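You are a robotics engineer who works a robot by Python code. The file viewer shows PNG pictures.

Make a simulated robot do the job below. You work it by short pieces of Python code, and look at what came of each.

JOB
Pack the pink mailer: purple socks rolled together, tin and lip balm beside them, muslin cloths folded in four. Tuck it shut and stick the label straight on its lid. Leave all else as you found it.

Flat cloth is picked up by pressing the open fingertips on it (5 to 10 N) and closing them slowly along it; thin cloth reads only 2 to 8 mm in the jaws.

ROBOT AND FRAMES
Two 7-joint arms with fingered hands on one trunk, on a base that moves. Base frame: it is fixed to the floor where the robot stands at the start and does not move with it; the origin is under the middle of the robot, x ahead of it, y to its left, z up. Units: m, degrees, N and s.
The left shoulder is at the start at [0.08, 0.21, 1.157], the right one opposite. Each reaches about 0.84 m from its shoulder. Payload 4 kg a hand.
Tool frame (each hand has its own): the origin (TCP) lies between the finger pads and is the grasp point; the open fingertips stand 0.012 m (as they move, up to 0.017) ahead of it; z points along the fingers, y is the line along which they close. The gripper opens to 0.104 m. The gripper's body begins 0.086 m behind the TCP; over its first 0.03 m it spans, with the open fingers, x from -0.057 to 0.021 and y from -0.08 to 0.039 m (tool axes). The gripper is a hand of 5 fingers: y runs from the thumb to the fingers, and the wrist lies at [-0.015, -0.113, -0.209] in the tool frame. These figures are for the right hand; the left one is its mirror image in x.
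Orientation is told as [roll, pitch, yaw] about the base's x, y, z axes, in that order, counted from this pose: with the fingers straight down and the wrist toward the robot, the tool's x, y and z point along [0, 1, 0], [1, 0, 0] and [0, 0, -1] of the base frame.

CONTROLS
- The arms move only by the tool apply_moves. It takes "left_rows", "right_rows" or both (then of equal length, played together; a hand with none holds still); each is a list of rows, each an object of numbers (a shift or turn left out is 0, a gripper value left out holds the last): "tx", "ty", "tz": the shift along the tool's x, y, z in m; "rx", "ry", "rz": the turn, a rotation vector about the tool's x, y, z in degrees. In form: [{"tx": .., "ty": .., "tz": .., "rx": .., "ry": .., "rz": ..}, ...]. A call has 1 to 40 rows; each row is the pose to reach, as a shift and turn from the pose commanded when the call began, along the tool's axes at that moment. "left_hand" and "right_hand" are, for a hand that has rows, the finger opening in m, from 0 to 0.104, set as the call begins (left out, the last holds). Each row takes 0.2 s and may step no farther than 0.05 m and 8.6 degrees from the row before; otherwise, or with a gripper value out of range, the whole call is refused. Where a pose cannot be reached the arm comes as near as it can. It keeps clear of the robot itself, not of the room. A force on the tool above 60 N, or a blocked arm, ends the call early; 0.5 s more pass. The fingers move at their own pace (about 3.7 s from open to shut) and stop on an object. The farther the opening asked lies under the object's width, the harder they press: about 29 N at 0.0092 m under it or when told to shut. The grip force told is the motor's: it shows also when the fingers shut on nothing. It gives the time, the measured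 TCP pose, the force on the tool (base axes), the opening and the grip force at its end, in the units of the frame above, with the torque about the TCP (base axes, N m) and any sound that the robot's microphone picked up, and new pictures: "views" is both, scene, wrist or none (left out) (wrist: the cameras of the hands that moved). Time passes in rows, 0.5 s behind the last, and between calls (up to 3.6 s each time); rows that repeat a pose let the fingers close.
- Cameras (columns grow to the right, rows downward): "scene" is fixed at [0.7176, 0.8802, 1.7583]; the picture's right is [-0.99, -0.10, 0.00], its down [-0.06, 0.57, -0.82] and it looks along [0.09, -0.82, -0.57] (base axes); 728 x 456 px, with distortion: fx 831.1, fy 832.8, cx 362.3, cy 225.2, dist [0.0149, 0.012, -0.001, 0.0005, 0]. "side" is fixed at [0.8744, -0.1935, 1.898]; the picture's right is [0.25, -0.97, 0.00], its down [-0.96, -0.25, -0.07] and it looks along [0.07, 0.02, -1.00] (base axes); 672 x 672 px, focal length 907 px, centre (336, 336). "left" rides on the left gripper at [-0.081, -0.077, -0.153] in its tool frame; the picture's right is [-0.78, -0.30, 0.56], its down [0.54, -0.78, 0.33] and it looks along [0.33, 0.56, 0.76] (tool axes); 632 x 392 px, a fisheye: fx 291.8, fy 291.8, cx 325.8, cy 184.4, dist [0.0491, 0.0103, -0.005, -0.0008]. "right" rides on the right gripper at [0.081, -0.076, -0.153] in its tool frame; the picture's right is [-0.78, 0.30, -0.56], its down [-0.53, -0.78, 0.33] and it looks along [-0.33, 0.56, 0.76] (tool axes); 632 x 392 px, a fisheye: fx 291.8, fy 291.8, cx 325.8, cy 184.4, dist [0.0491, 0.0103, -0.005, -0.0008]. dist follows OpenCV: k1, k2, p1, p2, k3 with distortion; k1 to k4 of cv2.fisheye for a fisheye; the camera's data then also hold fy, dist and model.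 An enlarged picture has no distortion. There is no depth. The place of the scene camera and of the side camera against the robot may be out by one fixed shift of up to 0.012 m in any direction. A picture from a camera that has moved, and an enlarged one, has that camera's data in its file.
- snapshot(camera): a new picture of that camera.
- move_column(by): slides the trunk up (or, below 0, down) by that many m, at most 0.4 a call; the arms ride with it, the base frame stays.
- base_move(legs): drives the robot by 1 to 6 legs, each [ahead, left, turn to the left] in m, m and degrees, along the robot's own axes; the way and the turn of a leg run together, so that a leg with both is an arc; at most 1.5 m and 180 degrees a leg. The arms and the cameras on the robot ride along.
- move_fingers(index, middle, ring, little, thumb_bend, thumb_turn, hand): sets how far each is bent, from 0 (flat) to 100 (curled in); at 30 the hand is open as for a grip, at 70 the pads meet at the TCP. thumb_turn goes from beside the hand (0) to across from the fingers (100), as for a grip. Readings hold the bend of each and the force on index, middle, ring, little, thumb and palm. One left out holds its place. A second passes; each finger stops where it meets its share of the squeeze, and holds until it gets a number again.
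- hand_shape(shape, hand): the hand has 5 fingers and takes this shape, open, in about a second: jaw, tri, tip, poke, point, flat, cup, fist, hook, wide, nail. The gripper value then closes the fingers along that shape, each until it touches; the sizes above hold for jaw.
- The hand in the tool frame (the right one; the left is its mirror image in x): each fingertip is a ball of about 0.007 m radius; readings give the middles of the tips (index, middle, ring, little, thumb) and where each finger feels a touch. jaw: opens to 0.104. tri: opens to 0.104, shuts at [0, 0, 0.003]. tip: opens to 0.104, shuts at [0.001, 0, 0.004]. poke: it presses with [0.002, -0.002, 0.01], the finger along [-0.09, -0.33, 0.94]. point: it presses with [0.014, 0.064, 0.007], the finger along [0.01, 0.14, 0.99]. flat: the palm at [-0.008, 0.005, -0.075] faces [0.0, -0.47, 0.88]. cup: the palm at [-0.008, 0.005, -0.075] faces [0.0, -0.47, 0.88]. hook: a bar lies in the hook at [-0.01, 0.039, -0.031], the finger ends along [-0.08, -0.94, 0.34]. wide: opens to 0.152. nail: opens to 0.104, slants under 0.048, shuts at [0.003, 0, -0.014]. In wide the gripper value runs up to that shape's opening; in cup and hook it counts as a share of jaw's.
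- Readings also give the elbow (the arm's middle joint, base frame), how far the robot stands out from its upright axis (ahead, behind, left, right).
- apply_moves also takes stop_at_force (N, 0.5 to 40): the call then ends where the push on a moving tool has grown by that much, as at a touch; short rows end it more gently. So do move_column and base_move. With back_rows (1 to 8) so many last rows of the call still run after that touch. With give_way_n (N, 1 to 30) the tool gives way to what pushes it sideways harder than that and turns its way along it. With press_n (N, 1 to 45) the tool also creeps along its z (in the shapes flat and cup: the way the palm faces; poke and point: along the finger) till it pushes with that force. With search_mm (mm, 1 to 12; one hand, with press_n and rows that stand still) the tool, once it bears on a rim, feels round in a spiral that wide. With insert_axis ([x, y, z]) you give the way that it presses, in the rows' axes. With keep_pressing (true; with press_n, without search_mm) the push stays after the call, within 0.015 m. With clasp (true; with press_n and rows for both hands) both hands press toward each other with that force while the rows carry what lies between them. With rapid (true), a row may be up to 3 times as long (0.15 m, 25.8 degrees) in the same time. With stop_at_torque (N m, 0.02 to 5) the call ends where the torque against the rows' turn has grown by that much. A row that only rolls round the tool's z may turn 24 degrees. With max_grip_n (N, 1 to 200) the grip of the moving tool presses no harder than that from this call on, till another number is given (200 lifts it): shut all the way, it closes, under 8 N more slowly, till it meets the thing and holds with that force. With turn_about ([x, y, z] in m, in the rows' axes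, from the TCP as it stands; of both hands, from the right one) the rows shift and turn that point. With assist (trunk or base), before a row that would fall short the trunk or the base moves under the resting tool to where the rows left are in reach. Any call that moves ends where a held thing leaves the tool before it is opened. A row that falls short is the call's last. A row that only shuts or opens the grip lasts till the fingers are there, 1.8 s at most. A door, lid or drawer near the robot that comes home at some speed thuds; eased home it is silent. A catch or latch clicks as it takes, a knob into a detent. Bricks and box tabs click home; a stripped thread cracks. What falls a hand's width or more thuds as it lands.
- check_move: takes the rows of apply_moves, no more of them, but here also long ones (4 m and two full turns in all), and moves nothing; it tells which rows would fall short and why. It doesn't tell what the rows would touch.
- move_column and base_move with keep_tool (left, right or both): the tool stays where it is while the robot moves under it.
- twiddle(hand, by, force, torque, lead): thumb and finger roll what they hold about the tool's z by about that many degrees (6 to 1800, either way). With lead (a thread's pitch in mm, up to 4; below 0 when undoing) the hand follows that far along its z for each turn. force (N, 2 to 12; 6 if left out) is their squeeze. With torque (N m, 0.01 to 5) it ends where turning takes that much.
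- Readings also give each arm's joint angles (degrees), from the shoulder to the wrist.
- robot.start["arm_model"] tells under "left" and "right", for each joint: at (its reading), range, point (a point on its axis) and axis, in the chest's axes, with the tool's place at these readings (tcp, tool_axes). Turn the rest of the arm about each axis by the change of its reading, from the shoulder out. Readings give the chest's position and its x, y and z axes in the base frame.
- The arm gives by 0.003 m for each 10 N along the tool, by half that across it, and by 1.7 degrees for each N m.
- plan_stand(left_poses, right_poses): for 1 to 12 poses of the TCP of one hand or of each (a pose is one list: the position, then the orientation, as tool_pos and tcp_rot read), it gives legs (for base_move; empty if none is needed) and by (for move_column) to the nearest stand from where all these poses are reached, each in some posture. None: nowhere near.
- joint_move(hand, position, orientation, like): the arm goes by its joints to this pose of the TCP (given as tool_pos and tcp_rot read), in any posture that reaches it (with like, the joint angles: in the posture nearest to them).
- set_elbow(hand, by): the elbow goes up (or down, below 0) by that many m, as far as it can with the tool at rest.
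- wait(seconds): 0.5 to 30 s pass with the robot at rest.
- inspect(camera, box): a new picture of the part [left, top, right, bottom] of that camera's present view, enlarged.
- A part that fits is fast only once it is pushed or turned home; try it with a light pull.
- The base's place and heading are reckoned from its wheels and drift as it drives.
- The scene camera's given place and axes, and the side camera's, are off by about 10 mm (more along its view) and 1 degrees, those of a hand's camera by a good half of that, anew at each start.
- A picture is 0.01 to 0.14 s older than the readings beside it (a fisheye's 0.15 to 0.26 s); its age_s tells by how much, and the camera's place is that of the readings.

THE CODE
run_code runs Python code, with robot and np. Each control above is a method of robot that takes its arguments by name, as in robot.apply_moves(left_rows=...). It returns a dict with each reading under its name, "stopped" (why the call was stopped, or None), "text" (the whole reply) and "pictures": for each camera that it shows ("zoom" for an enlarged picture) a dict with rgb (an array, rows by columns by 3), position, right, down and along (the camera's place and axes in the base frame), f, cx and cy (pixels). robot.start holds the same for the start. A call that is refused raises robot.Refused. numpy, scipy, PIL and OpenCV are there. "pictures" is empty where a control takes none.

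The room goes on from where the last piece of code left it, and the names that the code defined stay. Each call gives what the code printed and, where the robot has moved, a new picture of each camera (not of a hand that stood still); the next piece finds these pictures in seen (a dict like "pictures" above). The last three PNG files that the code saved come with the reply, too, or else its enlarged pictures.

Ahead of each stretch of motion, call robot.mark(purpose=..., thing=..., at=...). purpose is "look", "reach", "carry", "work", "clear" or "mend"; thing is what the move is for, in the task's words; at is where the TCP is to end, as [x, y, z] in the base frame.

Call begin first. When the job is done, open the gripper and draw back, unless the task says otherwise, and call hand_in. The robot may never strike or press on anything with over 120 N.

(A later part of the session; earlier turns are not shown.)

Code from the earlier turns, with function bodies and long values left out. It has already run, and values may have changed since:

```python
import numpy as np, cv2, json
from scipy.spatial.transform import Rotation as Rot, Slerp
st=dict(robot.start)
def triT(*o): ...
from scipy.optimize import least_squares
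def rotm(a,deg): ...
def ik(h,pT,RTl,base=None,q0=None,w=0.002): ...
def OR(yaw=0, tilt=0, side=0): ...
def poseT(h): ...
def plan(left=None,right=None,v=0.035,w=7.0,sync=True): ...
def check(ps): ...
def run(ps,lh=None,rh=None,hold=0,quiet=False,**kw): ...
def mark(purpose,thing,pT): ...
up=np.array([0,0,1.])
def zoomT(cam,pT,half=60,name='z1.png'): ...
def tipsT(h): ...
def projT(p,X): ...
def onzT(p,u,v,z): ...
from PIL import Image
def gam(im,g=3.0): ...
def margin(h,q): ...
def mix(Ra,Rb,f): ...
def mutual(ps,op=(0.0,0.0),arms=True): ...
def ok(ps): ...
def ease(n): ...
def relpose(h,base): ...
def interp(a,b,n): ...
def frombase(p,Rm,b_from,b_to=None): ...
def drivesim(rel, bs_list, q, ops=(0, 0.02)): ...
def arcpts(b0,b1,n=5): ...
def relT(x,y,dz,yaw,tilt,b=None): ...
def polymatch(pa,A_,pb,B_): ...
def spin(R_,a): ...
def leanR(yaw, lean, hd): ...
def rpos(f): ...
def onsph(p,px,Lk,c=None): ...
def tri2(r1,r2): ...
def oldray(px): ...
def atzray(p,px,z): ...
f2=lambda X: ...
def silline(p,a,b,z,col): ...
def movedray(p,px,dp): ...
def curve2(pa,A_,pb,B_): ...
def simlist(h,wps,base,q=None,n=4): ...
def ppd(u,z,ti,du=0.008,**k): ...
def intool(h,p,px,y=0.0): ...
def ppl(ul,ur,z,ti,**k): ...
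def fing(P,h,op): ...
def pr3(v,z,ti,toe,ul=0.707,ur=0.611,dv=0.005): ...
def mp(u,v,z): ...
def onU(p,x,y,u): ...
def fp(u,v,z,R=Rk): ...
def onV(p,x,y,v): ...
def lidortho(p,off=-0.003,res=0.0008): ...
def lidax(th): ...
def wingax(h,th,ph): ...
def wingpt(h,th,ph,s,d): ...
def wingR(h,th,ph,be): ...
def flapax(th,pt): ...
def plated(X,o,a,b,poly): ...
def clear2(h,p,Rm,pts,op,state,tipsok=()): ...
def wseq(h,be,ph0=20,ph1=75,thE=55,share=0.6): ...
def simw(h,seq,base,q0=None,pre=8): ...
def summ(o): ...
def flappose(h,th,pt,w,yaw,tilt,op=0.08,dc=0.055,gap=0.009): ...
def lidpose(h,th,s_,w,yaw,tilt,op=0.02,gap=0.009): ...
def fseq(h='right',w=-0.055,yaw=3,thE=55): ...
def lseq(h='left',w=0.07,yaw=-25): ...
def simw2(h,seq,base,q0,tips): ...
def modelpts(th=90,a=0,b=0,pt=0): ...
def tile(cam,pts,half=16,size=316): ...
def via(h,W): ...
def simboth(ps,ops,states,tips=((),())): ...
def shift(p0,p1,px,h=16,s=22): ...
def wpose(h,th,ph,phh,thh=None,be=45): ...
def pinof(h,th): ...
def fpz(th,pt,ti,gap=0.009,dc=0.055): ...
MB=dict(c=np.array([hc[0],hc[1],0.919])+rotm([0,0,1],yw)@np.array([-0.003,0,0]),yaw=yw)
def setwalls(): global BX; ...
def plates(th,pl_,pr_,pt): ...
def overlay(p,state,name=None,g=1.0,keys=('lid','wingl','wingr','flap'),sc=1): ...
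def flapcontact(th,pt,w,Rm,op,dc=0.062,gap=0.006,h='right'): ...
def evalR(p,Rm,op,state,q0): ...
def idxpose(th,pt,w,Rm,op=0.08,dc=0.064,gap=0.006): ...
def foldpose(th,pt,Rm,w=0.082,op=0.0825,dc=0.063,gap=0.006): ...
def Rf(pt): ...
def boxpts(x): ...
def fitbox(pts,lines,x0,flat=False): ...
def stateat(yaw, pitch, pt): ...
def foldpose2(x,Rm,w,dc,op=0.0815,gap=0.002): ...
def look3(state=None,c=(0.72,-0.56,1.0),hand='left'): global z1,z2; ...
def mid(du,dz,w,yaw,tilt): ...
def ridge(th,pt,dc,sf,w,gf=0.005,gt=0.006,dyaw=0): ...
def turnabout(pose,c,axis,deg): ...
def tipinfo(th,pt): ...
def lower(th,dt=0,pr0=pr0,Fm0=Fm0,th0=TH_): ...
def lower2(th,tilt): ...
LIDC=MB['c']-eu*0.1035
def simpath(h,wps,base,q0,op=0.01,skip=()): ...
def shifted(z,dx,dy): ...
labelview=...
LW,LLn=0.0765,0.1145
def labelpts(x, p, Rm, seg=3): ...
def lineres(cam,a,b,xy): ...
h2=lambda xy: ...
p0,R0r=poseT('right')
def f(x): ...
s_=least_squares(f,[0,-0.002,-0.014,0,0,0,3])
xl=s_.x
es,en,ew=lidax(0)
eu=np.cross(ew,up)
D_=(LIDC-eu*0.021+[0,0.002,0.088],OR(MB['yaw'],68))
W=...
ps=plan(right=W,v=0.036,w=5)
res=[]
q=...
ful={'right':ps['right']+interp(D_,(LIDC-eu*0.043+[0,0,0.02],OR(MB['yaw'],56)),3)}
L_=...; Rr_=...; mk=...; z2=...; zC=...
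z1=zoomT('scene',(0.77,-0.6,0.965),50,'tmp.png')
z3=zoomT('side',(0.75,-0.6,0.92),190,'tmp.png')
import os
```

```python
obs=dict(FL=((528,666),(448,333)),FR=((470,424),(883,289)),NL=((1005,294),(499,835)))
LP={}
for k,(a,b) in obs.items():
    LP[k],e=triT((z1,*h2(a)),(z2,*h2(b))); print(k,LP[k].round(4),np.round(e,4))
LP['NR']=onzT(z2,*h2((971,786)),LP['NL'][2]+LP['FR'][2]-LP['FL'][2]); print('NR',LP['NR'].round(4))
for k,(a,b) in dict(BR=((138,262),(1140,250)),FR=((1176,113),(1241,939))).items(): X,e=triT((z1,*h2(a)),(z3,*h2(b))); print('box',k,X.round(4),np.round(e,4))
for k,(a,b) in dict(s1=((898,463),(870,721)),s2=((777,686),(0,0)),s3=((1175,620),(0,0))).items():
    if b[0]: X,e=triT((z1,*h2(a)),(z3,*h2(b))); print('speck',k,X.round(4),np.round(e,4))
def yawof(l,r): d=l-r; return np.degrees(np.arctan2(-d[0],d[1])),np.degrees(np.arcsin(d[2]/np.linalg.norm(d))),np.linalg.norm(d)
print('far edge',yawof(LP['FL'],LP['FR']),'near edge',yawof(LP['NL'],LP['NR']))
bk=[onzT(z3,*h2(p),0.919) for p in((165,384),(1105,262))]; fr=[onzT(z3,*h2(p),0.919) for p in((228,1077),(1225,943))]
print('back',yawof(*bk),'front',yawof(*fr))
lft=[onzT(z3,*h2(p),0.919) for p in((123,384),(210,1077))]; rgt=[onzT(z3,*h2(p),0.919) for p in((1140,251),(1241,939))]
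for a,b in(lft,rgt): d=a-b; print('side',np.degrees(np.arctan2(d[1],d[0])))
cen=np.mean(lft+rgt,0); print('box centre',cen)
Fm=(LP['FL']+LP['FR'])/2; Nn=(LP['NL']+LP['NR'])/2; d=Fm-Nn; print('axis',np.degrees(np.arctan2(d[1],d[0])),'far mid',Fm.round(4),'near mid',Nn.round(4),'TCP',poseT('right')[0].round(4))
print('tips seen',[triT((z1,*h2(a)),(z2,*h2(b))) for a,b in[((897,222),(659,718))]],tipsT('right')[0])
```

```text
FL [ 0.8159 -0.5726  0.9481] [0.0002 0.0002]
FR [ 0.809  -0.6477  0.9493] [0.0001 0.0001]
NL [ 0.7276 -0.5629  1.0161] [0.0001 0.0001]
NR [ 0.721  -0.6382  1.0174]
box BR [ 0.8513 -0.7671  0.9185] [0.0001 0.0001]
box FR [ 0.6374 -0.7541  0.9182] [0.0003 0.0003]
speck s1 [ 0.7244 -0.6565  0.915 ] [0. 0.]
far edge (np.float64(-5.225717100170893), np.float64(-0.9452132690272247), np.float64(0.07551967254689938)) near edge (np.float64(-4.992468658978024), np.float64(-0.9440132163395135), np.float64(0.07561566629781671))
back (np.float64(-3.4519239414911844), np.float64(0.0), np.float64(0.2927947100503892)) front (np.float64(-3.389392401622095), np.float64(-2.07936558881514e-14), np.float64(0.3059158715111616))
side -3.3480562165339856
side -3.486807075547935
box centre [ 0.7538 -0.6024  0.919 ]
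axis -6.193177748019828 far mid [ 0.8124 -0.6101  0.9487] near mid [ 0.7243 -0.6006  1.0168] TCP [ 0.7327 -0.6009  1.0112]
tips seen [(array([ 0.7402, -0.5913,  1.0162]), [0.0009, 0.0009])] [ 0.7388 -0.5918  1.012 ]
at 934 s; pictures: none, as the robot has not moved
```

```python
p0,R0r=poseT('right'); off=np.array([0.001,0.0003,0.004]); TB=[]
for xy in((1055,283),(1150,264),(1240,256),(1330,228),(1400,205),(1450,175)):
    X=onV(z1,*h2(xy),-0.596); TB.append(R0r.T@(X-off-p0))
TB=np.array(TB); print(TB.round(4))
for t in (68,64,60,55,50):
    Y=TB@OR(0,t).T; print(t,np.c_[Y[:,0],Y[:,2]].round(3).tolist())
Qc=rotm(up,1.9)@rotm(eu,0.95); Rc=Qc@R0r; Fnow=p0+Qc@(Fm-off-p0); tilt0=np.degrees(np.arcsin(R0r[2,1]))
Ft=cen+eu*0.057; Ft[2]=0.9175; Ft=Ft-off; print(Fnow,Ft,(p0-Fnow)@eu,(p0-Fnow)@ew,(p0-Fnow)[2])
wofs=(p0-Fnow)@ew
def lay(x,z,t): return Ft+eu*x+ew*wofs+up*z,rotm(ew,-(t-tilt0))@Rc
x0_,z0_=(p0-Fnow)@eu,(p0-Fnow)[2]
W=[lay(x0_,z0_+0.008,tilt0),lay(x0_,z0_,tilt0),lay(-0.0885,0.046,65),lay(-0.0945,0.026,61)]
ps=plan(right=W,v=0.008,w=3); print(len(ps['right']),W[-1][0])
simboth(ps,(0.03,0.0),(0,90,90,90)); print(ok(ps))
```

```text
[[ 0.0032 -0.0299 -0.0148]
 [ 0.0021 -0.0365 -0.0317]
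 [ 0.0012 -0.0448 -0.047 ]
 [ 0.0001 -0.0491 -0.0641]
 [-0.0006 -0.0522 -0.0775]
 [-0.0012 -0.0516 -0.0883]]
68 [[-0.025, -0.022], [-0.043, -0.022], [-0.06, -0.024], [-0.078, -0.022], [-0.091, -0.019], [-0.101, -0.015]]
64 [[-0.026, -0.02], [-0.045, -0.019], [-0.062, -0.02], [-0.079, -0.016], [-0.093, -0.013], [-0.102, -0.008]]
60 [[-0.028, -0.019], [-0.046, -0.016], [-0.063, -0.015], [-0.08, -0.011], [-0.093, -0.006], [-0.102, -0.001]]
55 [[-0.029, -0.016], [-0.047, -0.012], [-0.064, -0.01], [-0.081, -0.003], [-0.093, 0.002], [-0.102, 0.008]]
50 [[-0.031, -0.013], [-0.048, -0.008], [-0.065, -0.004], [-0.081, 0.004], [-0.093, 0.01], [-0.101, 0.017]]
[ 0.8117 -0.6067  0.9446] [ 0.8097 -0.6061  0.9135] -0.07925740892369951 0.0012350370762605003 0.0665830875145701
11 [ 0.7154 -0.5993  0.9395]
right min clear ((0.002, 'lid', 4), 10) margin 13 q6 -101 -98 end q [  33.   35.   72.   83.   66. -101.  -83.]
True
at 934 s; pictures: scene, side
```

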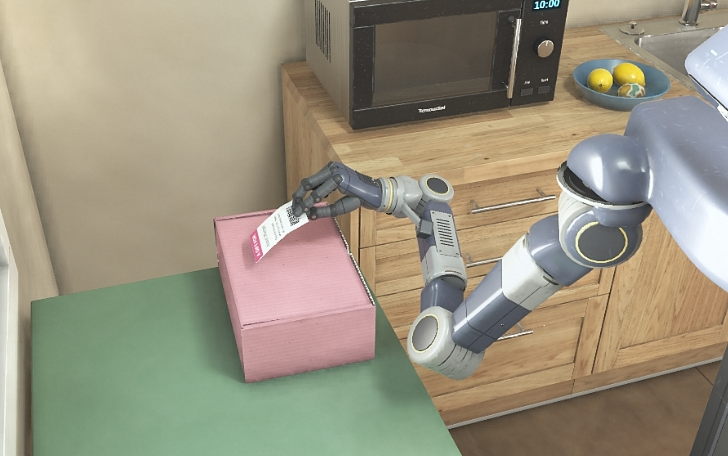

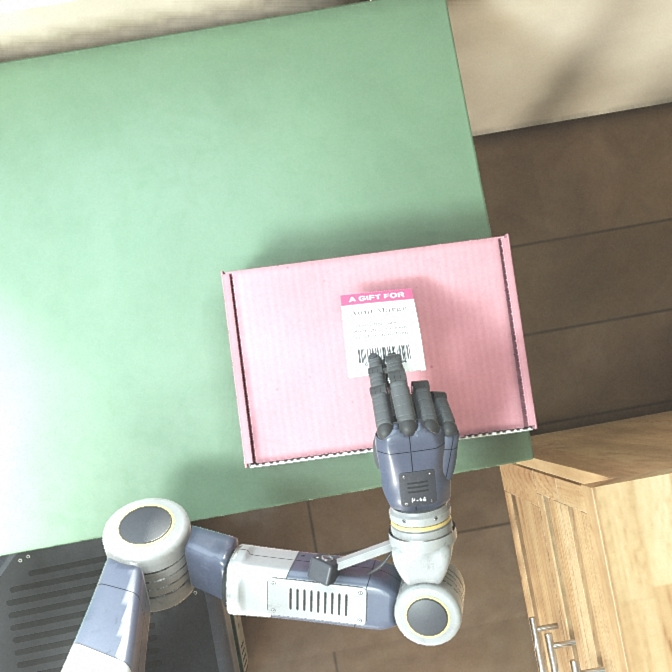

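```python
ps=plan(right=W[:1],v=0.008,w=3)
if ok(ps):
    mark('carry','label',W[-1][0])
    r=run(ps)
    z1=zoomT('scene',(0.77,-0.6,0.95),50,'a.png'); z2=zoomT('side',(0.755,-0.6,0.94),100,'b.png'); mk(z1,'a.png',[],g=1.3); mk(z2,'b.png',[],g=1.5)
```

```text
t 935.4 stopped: None
  right T [ 0.7312 -0.5999  0.9879] rot [2.1, -67.9, 20.5] F [1.7, 2.7, 1.4] open 0.0 grip 7.0 ff [2.9, 3.1, 0.0, 0.0, 6.4, 0.1] elbowT [ 0.5753 -0.3233  0.91  ] q [30.3, 38.0, 72.9, 85.6, 70.2, -99.9, -79.3]
  base T [ 0.3266 -0.0407] 24.0 chest z 1.1503
    ["right joints allow a turn about the tool's z of: [230.0, -130.0]"]
at 935 s; pictures: scene, right, side, a.png, b.png
```

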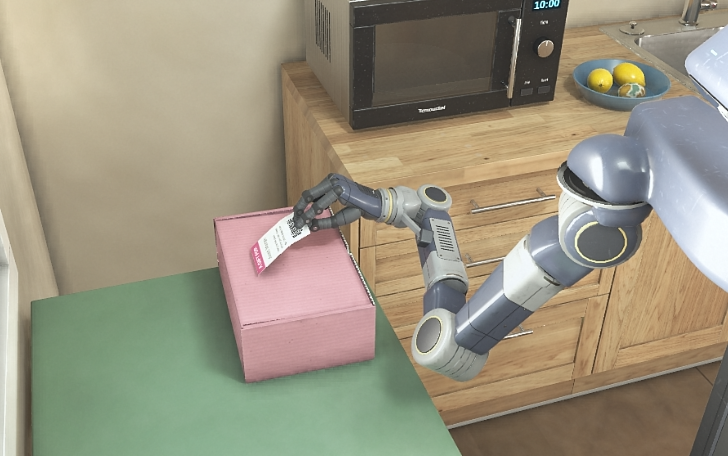

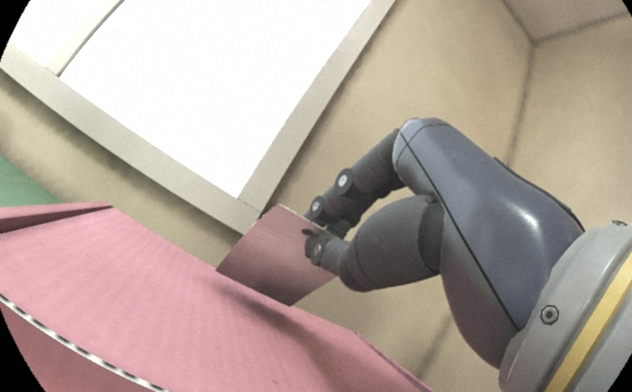

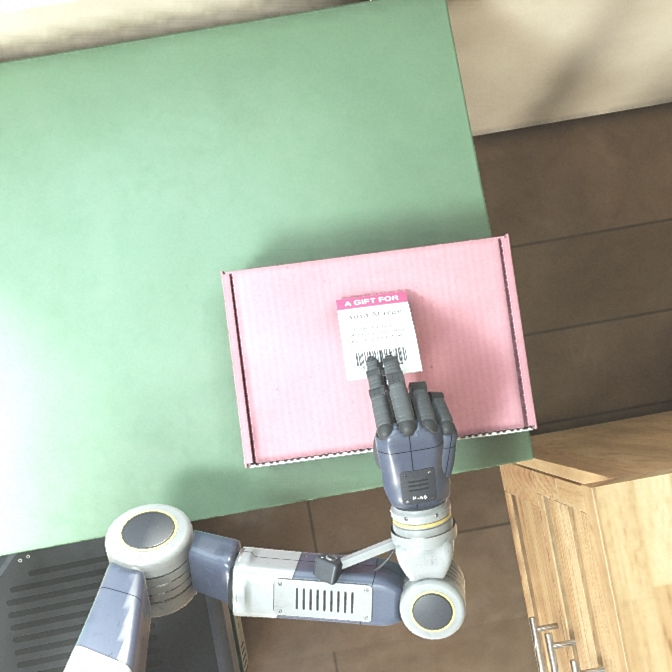

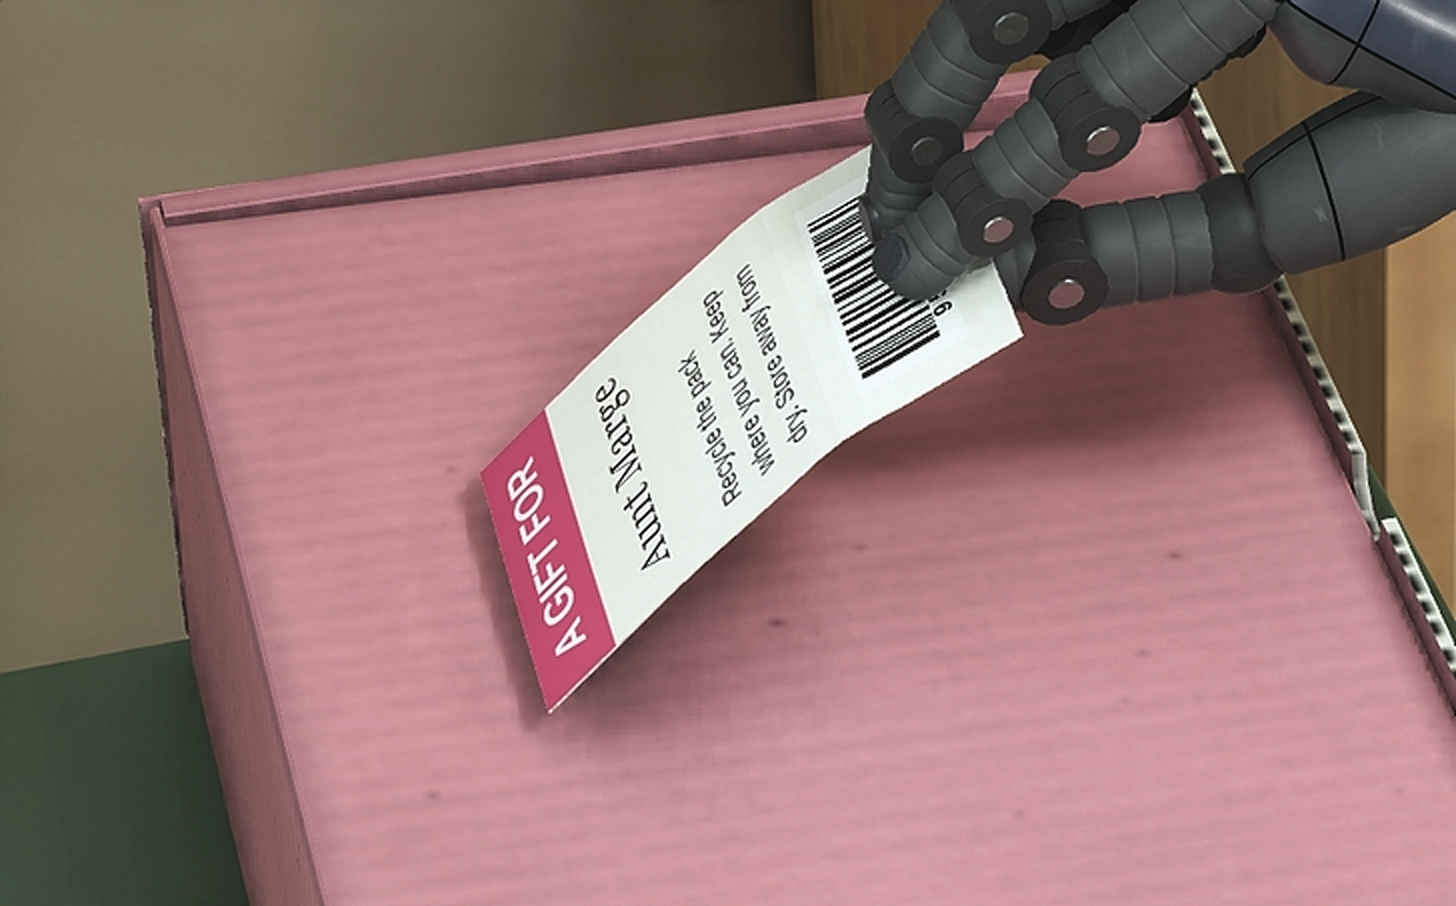

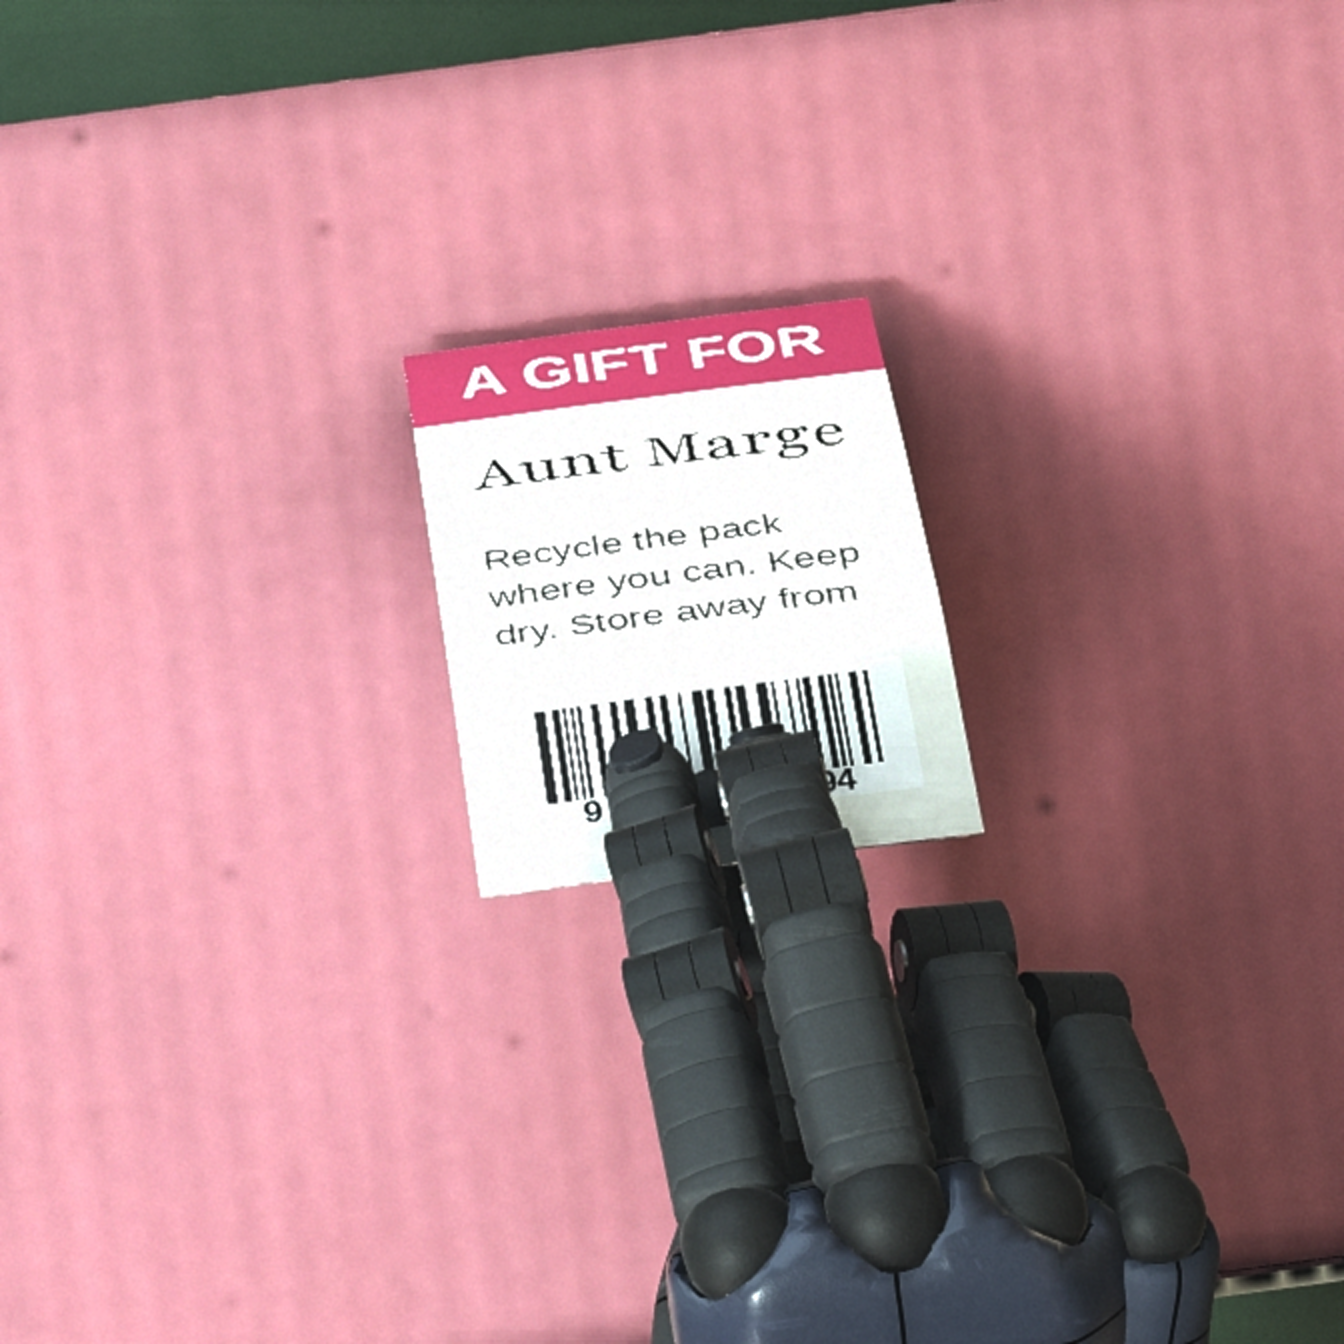

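```python
Qs=rotm(up,0.3); W2=[(Ft+Qs@(p-Ft),Qs@Rm) for p,Rm in W[1:]]
ps=plan(right=W2,v=0.007,w=3); print(len(ps['right']))
if ok(ps):
    mark('carry','label',W2[-1][0])
    r=run(ps,stop_at_force=8)
    z1=zoomT('scene',(0.76,-0.6,0.935),50,'a.png'); z2=zoomT('side',(0.755,-0.6,0.93),100,'b.png'); mk(z1,'a.png',[],g=1.3); mk(z2,'b.png',[],g=1.5)
```

```text
9
t 937.9 stopped: None
  right T [ 0.7156 -0.5995  0.9391] rot [2.1, -61.0, 21.0] F [1.8, 0.5, 2.7] open 0.0 grip 6.3 ff [3.2, 3.0, 0.0, 0.1, 6.5, 0.0] elbowT [ 0.561  -0.3235  0.9   ] q [32.9, 35.0, 72.2, 83.5, 66.2, -102.3, -82.4]
  base T [ 0.3266 -0.0407] 24.0 chest z 1.1498
    ["right joints allow a turn about the tool's z of: [260.0, -120.0]"]
at 938 s; pictures: scene, right, side, a.png, b.png
```

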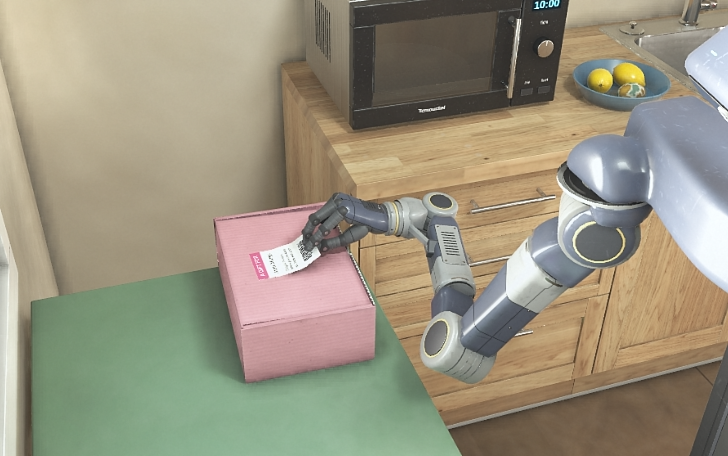

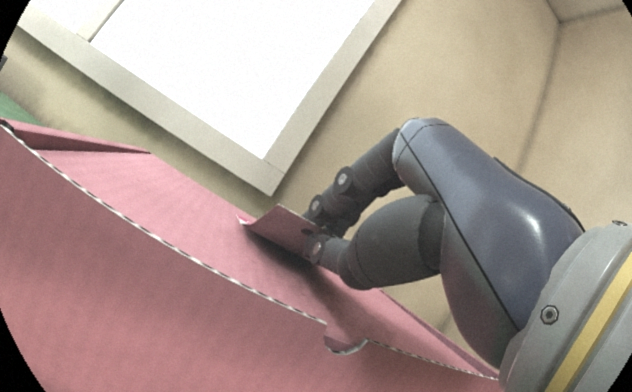

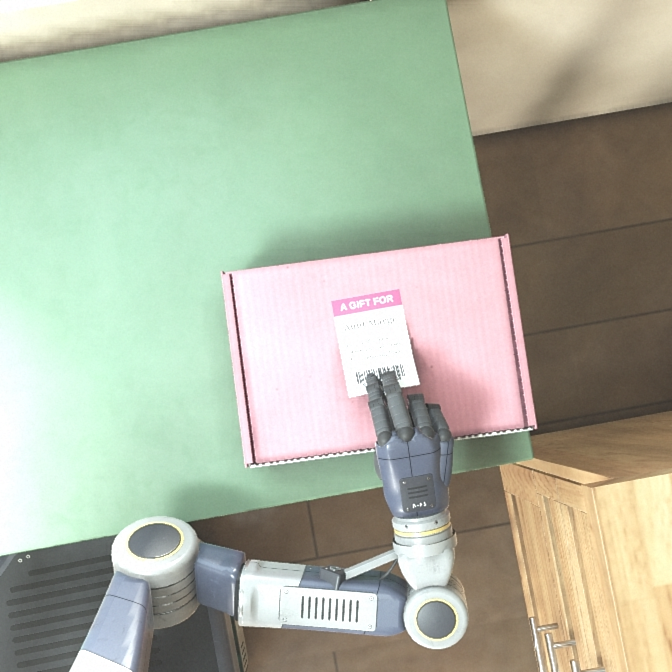

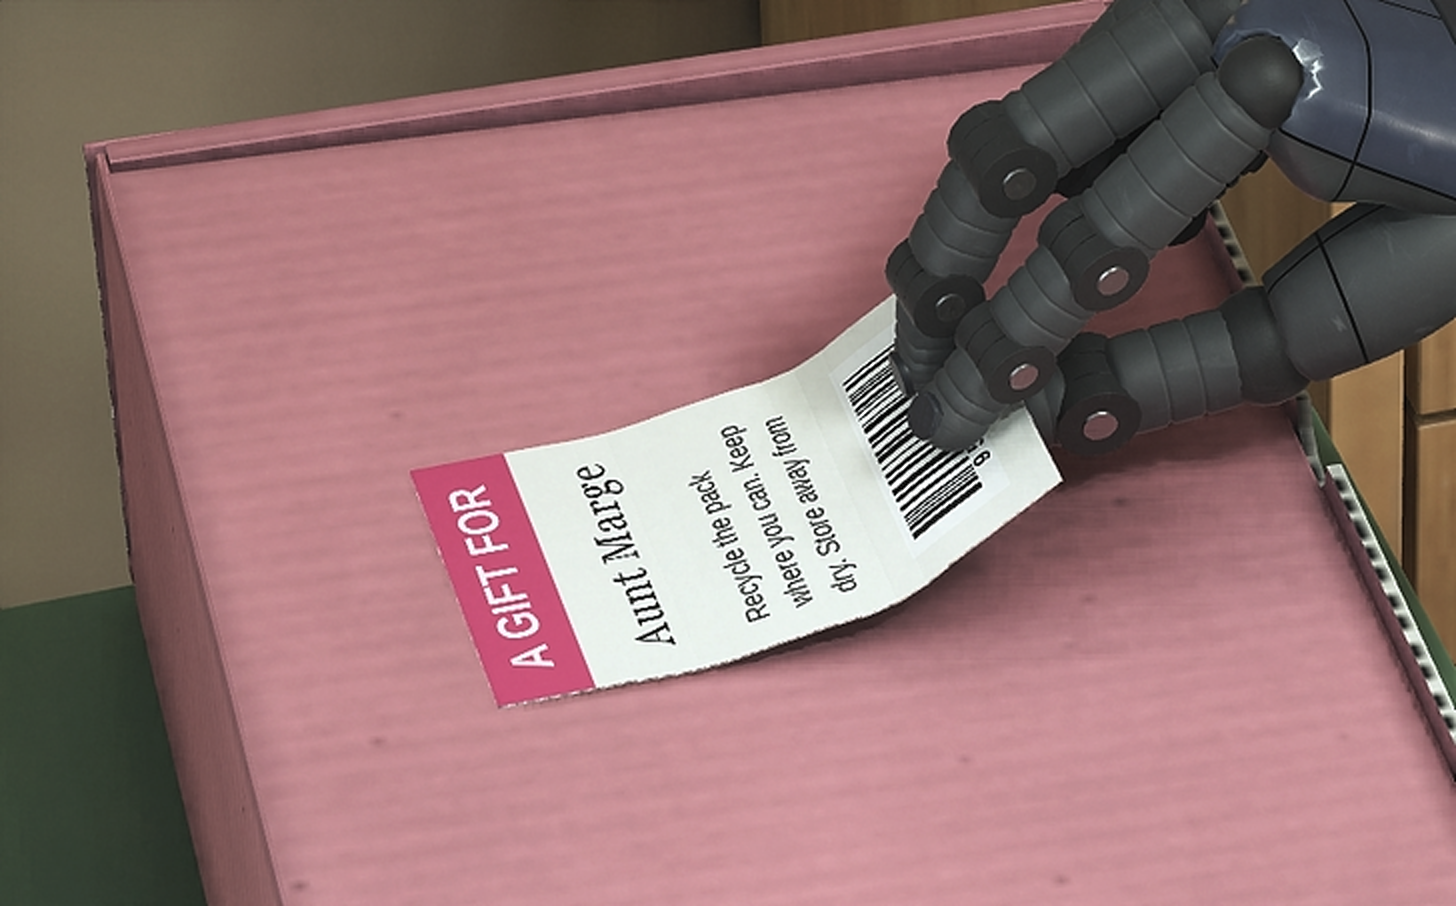

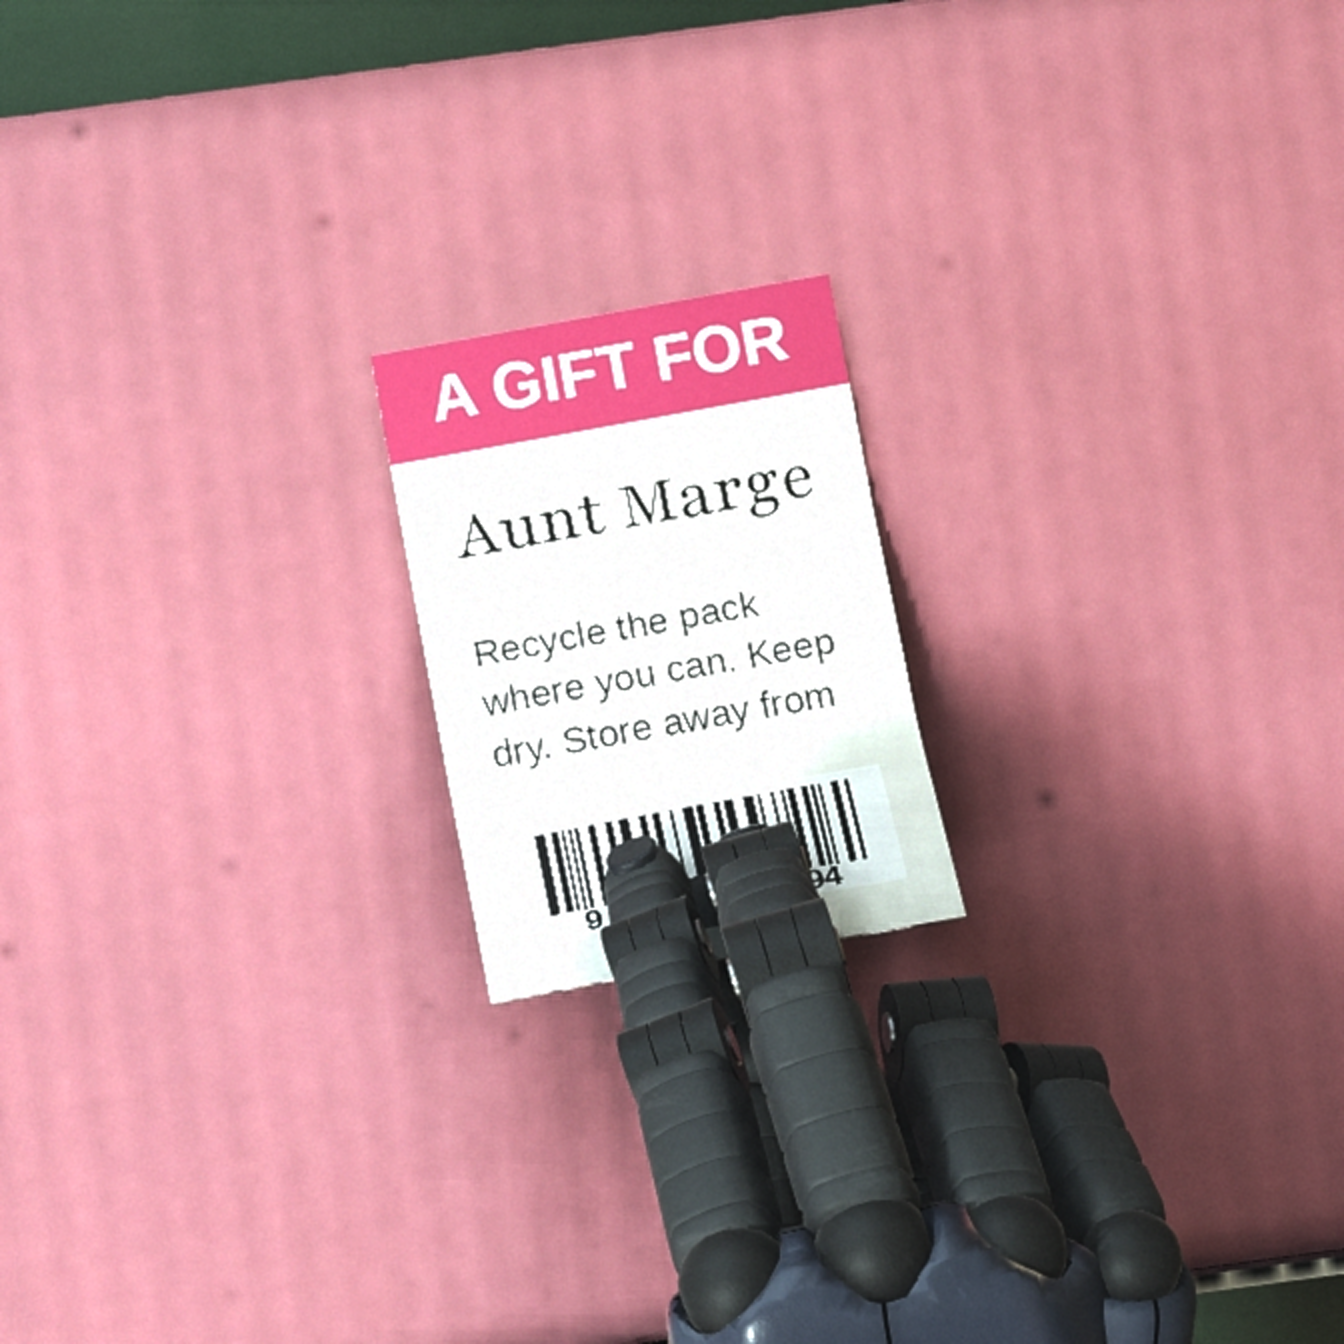

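```python
obs=dict(FL=((499,709),(371,356)),FR=((410,470),(829,274)),NL=((1062,481),(490,1004)))
LP={}
for k,(a,b) in obs.items():
    LP[k],e=triT((z1,*h2(a)),(z2,*h2(b))); print(k,LP[k].round(4),np.round(e,4))
LP['NR']=onzT(z2,*h2((966,916)),LP['NL'][2]); print(LP['NR'].round(4))
print('far edge',yawof(LP['FL'],LP['FR']),'near edge',yawof(LP['NL'],LP['NR']))
Fm=(LP['FL']+LP['FR'])/2; Nn=(LP['NL']+LP['NR'])/2; d=Fm-Nn; print('axis',np.degrees(np.arctan2(d[1],d[0])),'far mid',Fm.round(4),'target',(Ft+off).round(4),'near mid',Nn.round(4),'TCP',poseT('right')[0].round(4))
p0,R0r=poseT('right'); print('hand x axis yaw/roll',yawof(R0r[:,0],0*up)); print(st['right_fingertips'],st['right_touch'],st['right_ft_torque'])
zC=labelview(half=60,g=0.9,name='c.png')
```

```text
FL [ 0.8153 -0.5627  0.9185] [0.0001 0.0001]
FR [ 0.8143 -0.6381  0.9191] [0.0001 0.0001]
NL [ 0.7088 -0.561   0.9459] [0.0001 0.0001]
[ 0.7083 -0.6367  0.9459]
far edge (np.float64(-0.7806335260848914), np.float64(-0.45372318796443917), np.float64(0.07538023476146774)) near edge (np.float64(-0.4229787273710002), np.float64(0.0), np.float64(0.0757526655799287))
axis -0.8134331689308526 far mid [ 0.8148 -0.6004  0.9188] target [ 0.8107 -0.6058  0.9175] near mid [ 0.7085 -0.5989  0.9459] TCP [ 0.7156 -0.5995  0.9391]
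hand x axis yaw/roll (np.float64(-1.1799766732488715), np.float64(1.0179258197187275), np.float64(1.0000000000000002))
[[0.0094, 0.0029, 0.0049], [-0.0073, 0.0029, 0.0031], [-0.0256, -0.0035, -0.0662], [-0.037, -0.0059, -0.0705], [-0.0004, -0.0084, 0.0034]] [[0.0098, -0.0016, 0.0039], [-0.0076, -0.0016, 0.0031], None, None, [0.0006, -0.0025, 0.0032]] [-0.26, 0.28, 0.05]
at 938 s; pictures: tmp.png, c.png
```

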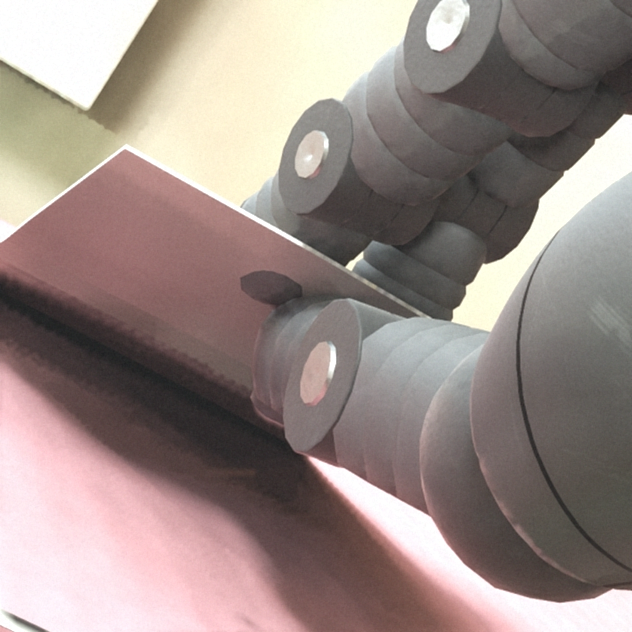

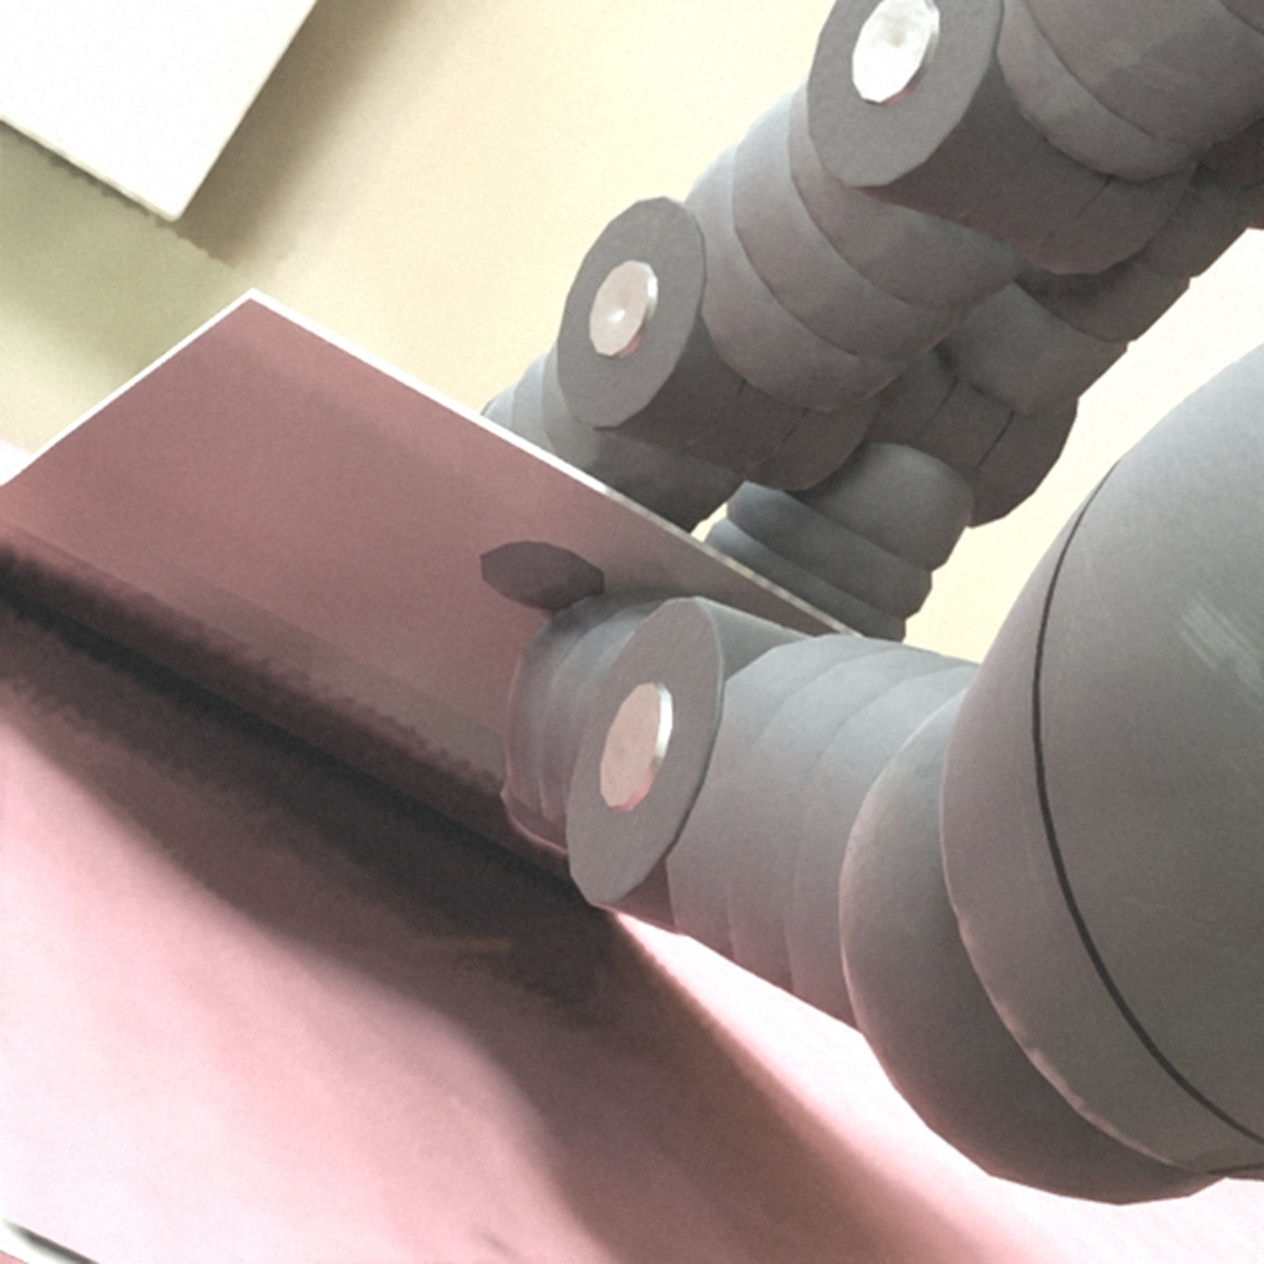

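```python
p0,R0r=poseT('right'); tgt=(p0-eu*0.003,rotm(up,-2.6)@R0r)
ps={'right':[(p0+(tgt[0]-p0)*f,mix(R0r,tgt[1],f)) for f in ease(4)]}
if ok(ps):
    mark('carry','label',tgt[0])
    r=run(ps); print(yawof(poseT('right')[1][:,0],0*up))
    z1=zoomT('scene',(0.76,-0.6,0.935),50,'a.png'); z2=zoomT('side',(0.755,-0.6,0.93),100,'b.png'); mk(z1,'a.png',[],g=1.3); mk(z2,'b.png',[],g=1.5)
```

```text
t 938.9 stopped: None
  right T [ 0.7125 -0.5995  0.9392] rot [2.2, -60.9, 18.7] F [3.8, 3.5, 2.7] open 0.0 grip 6.6 ff [2.8, 3.3, 0.0, 0.0, 5.9, 0.1] elbowT [ 0.5593 -0.315   0.897 ] q [30.9, 33.7, 73.8, 85.8, 66.8, -100.5, -82.0]
  base T [ 0.3266 -0.0407] 24.0 chest z 1.1498
    ["right joints allow a turn about the tool's z of: [260.0, -130.0]"]
(np.float64(-3.394349035400431), np.float64(1.0697370941274233), np.float64(1.0))
at 939 s; pictures: scene, side, a.png, b.png
```

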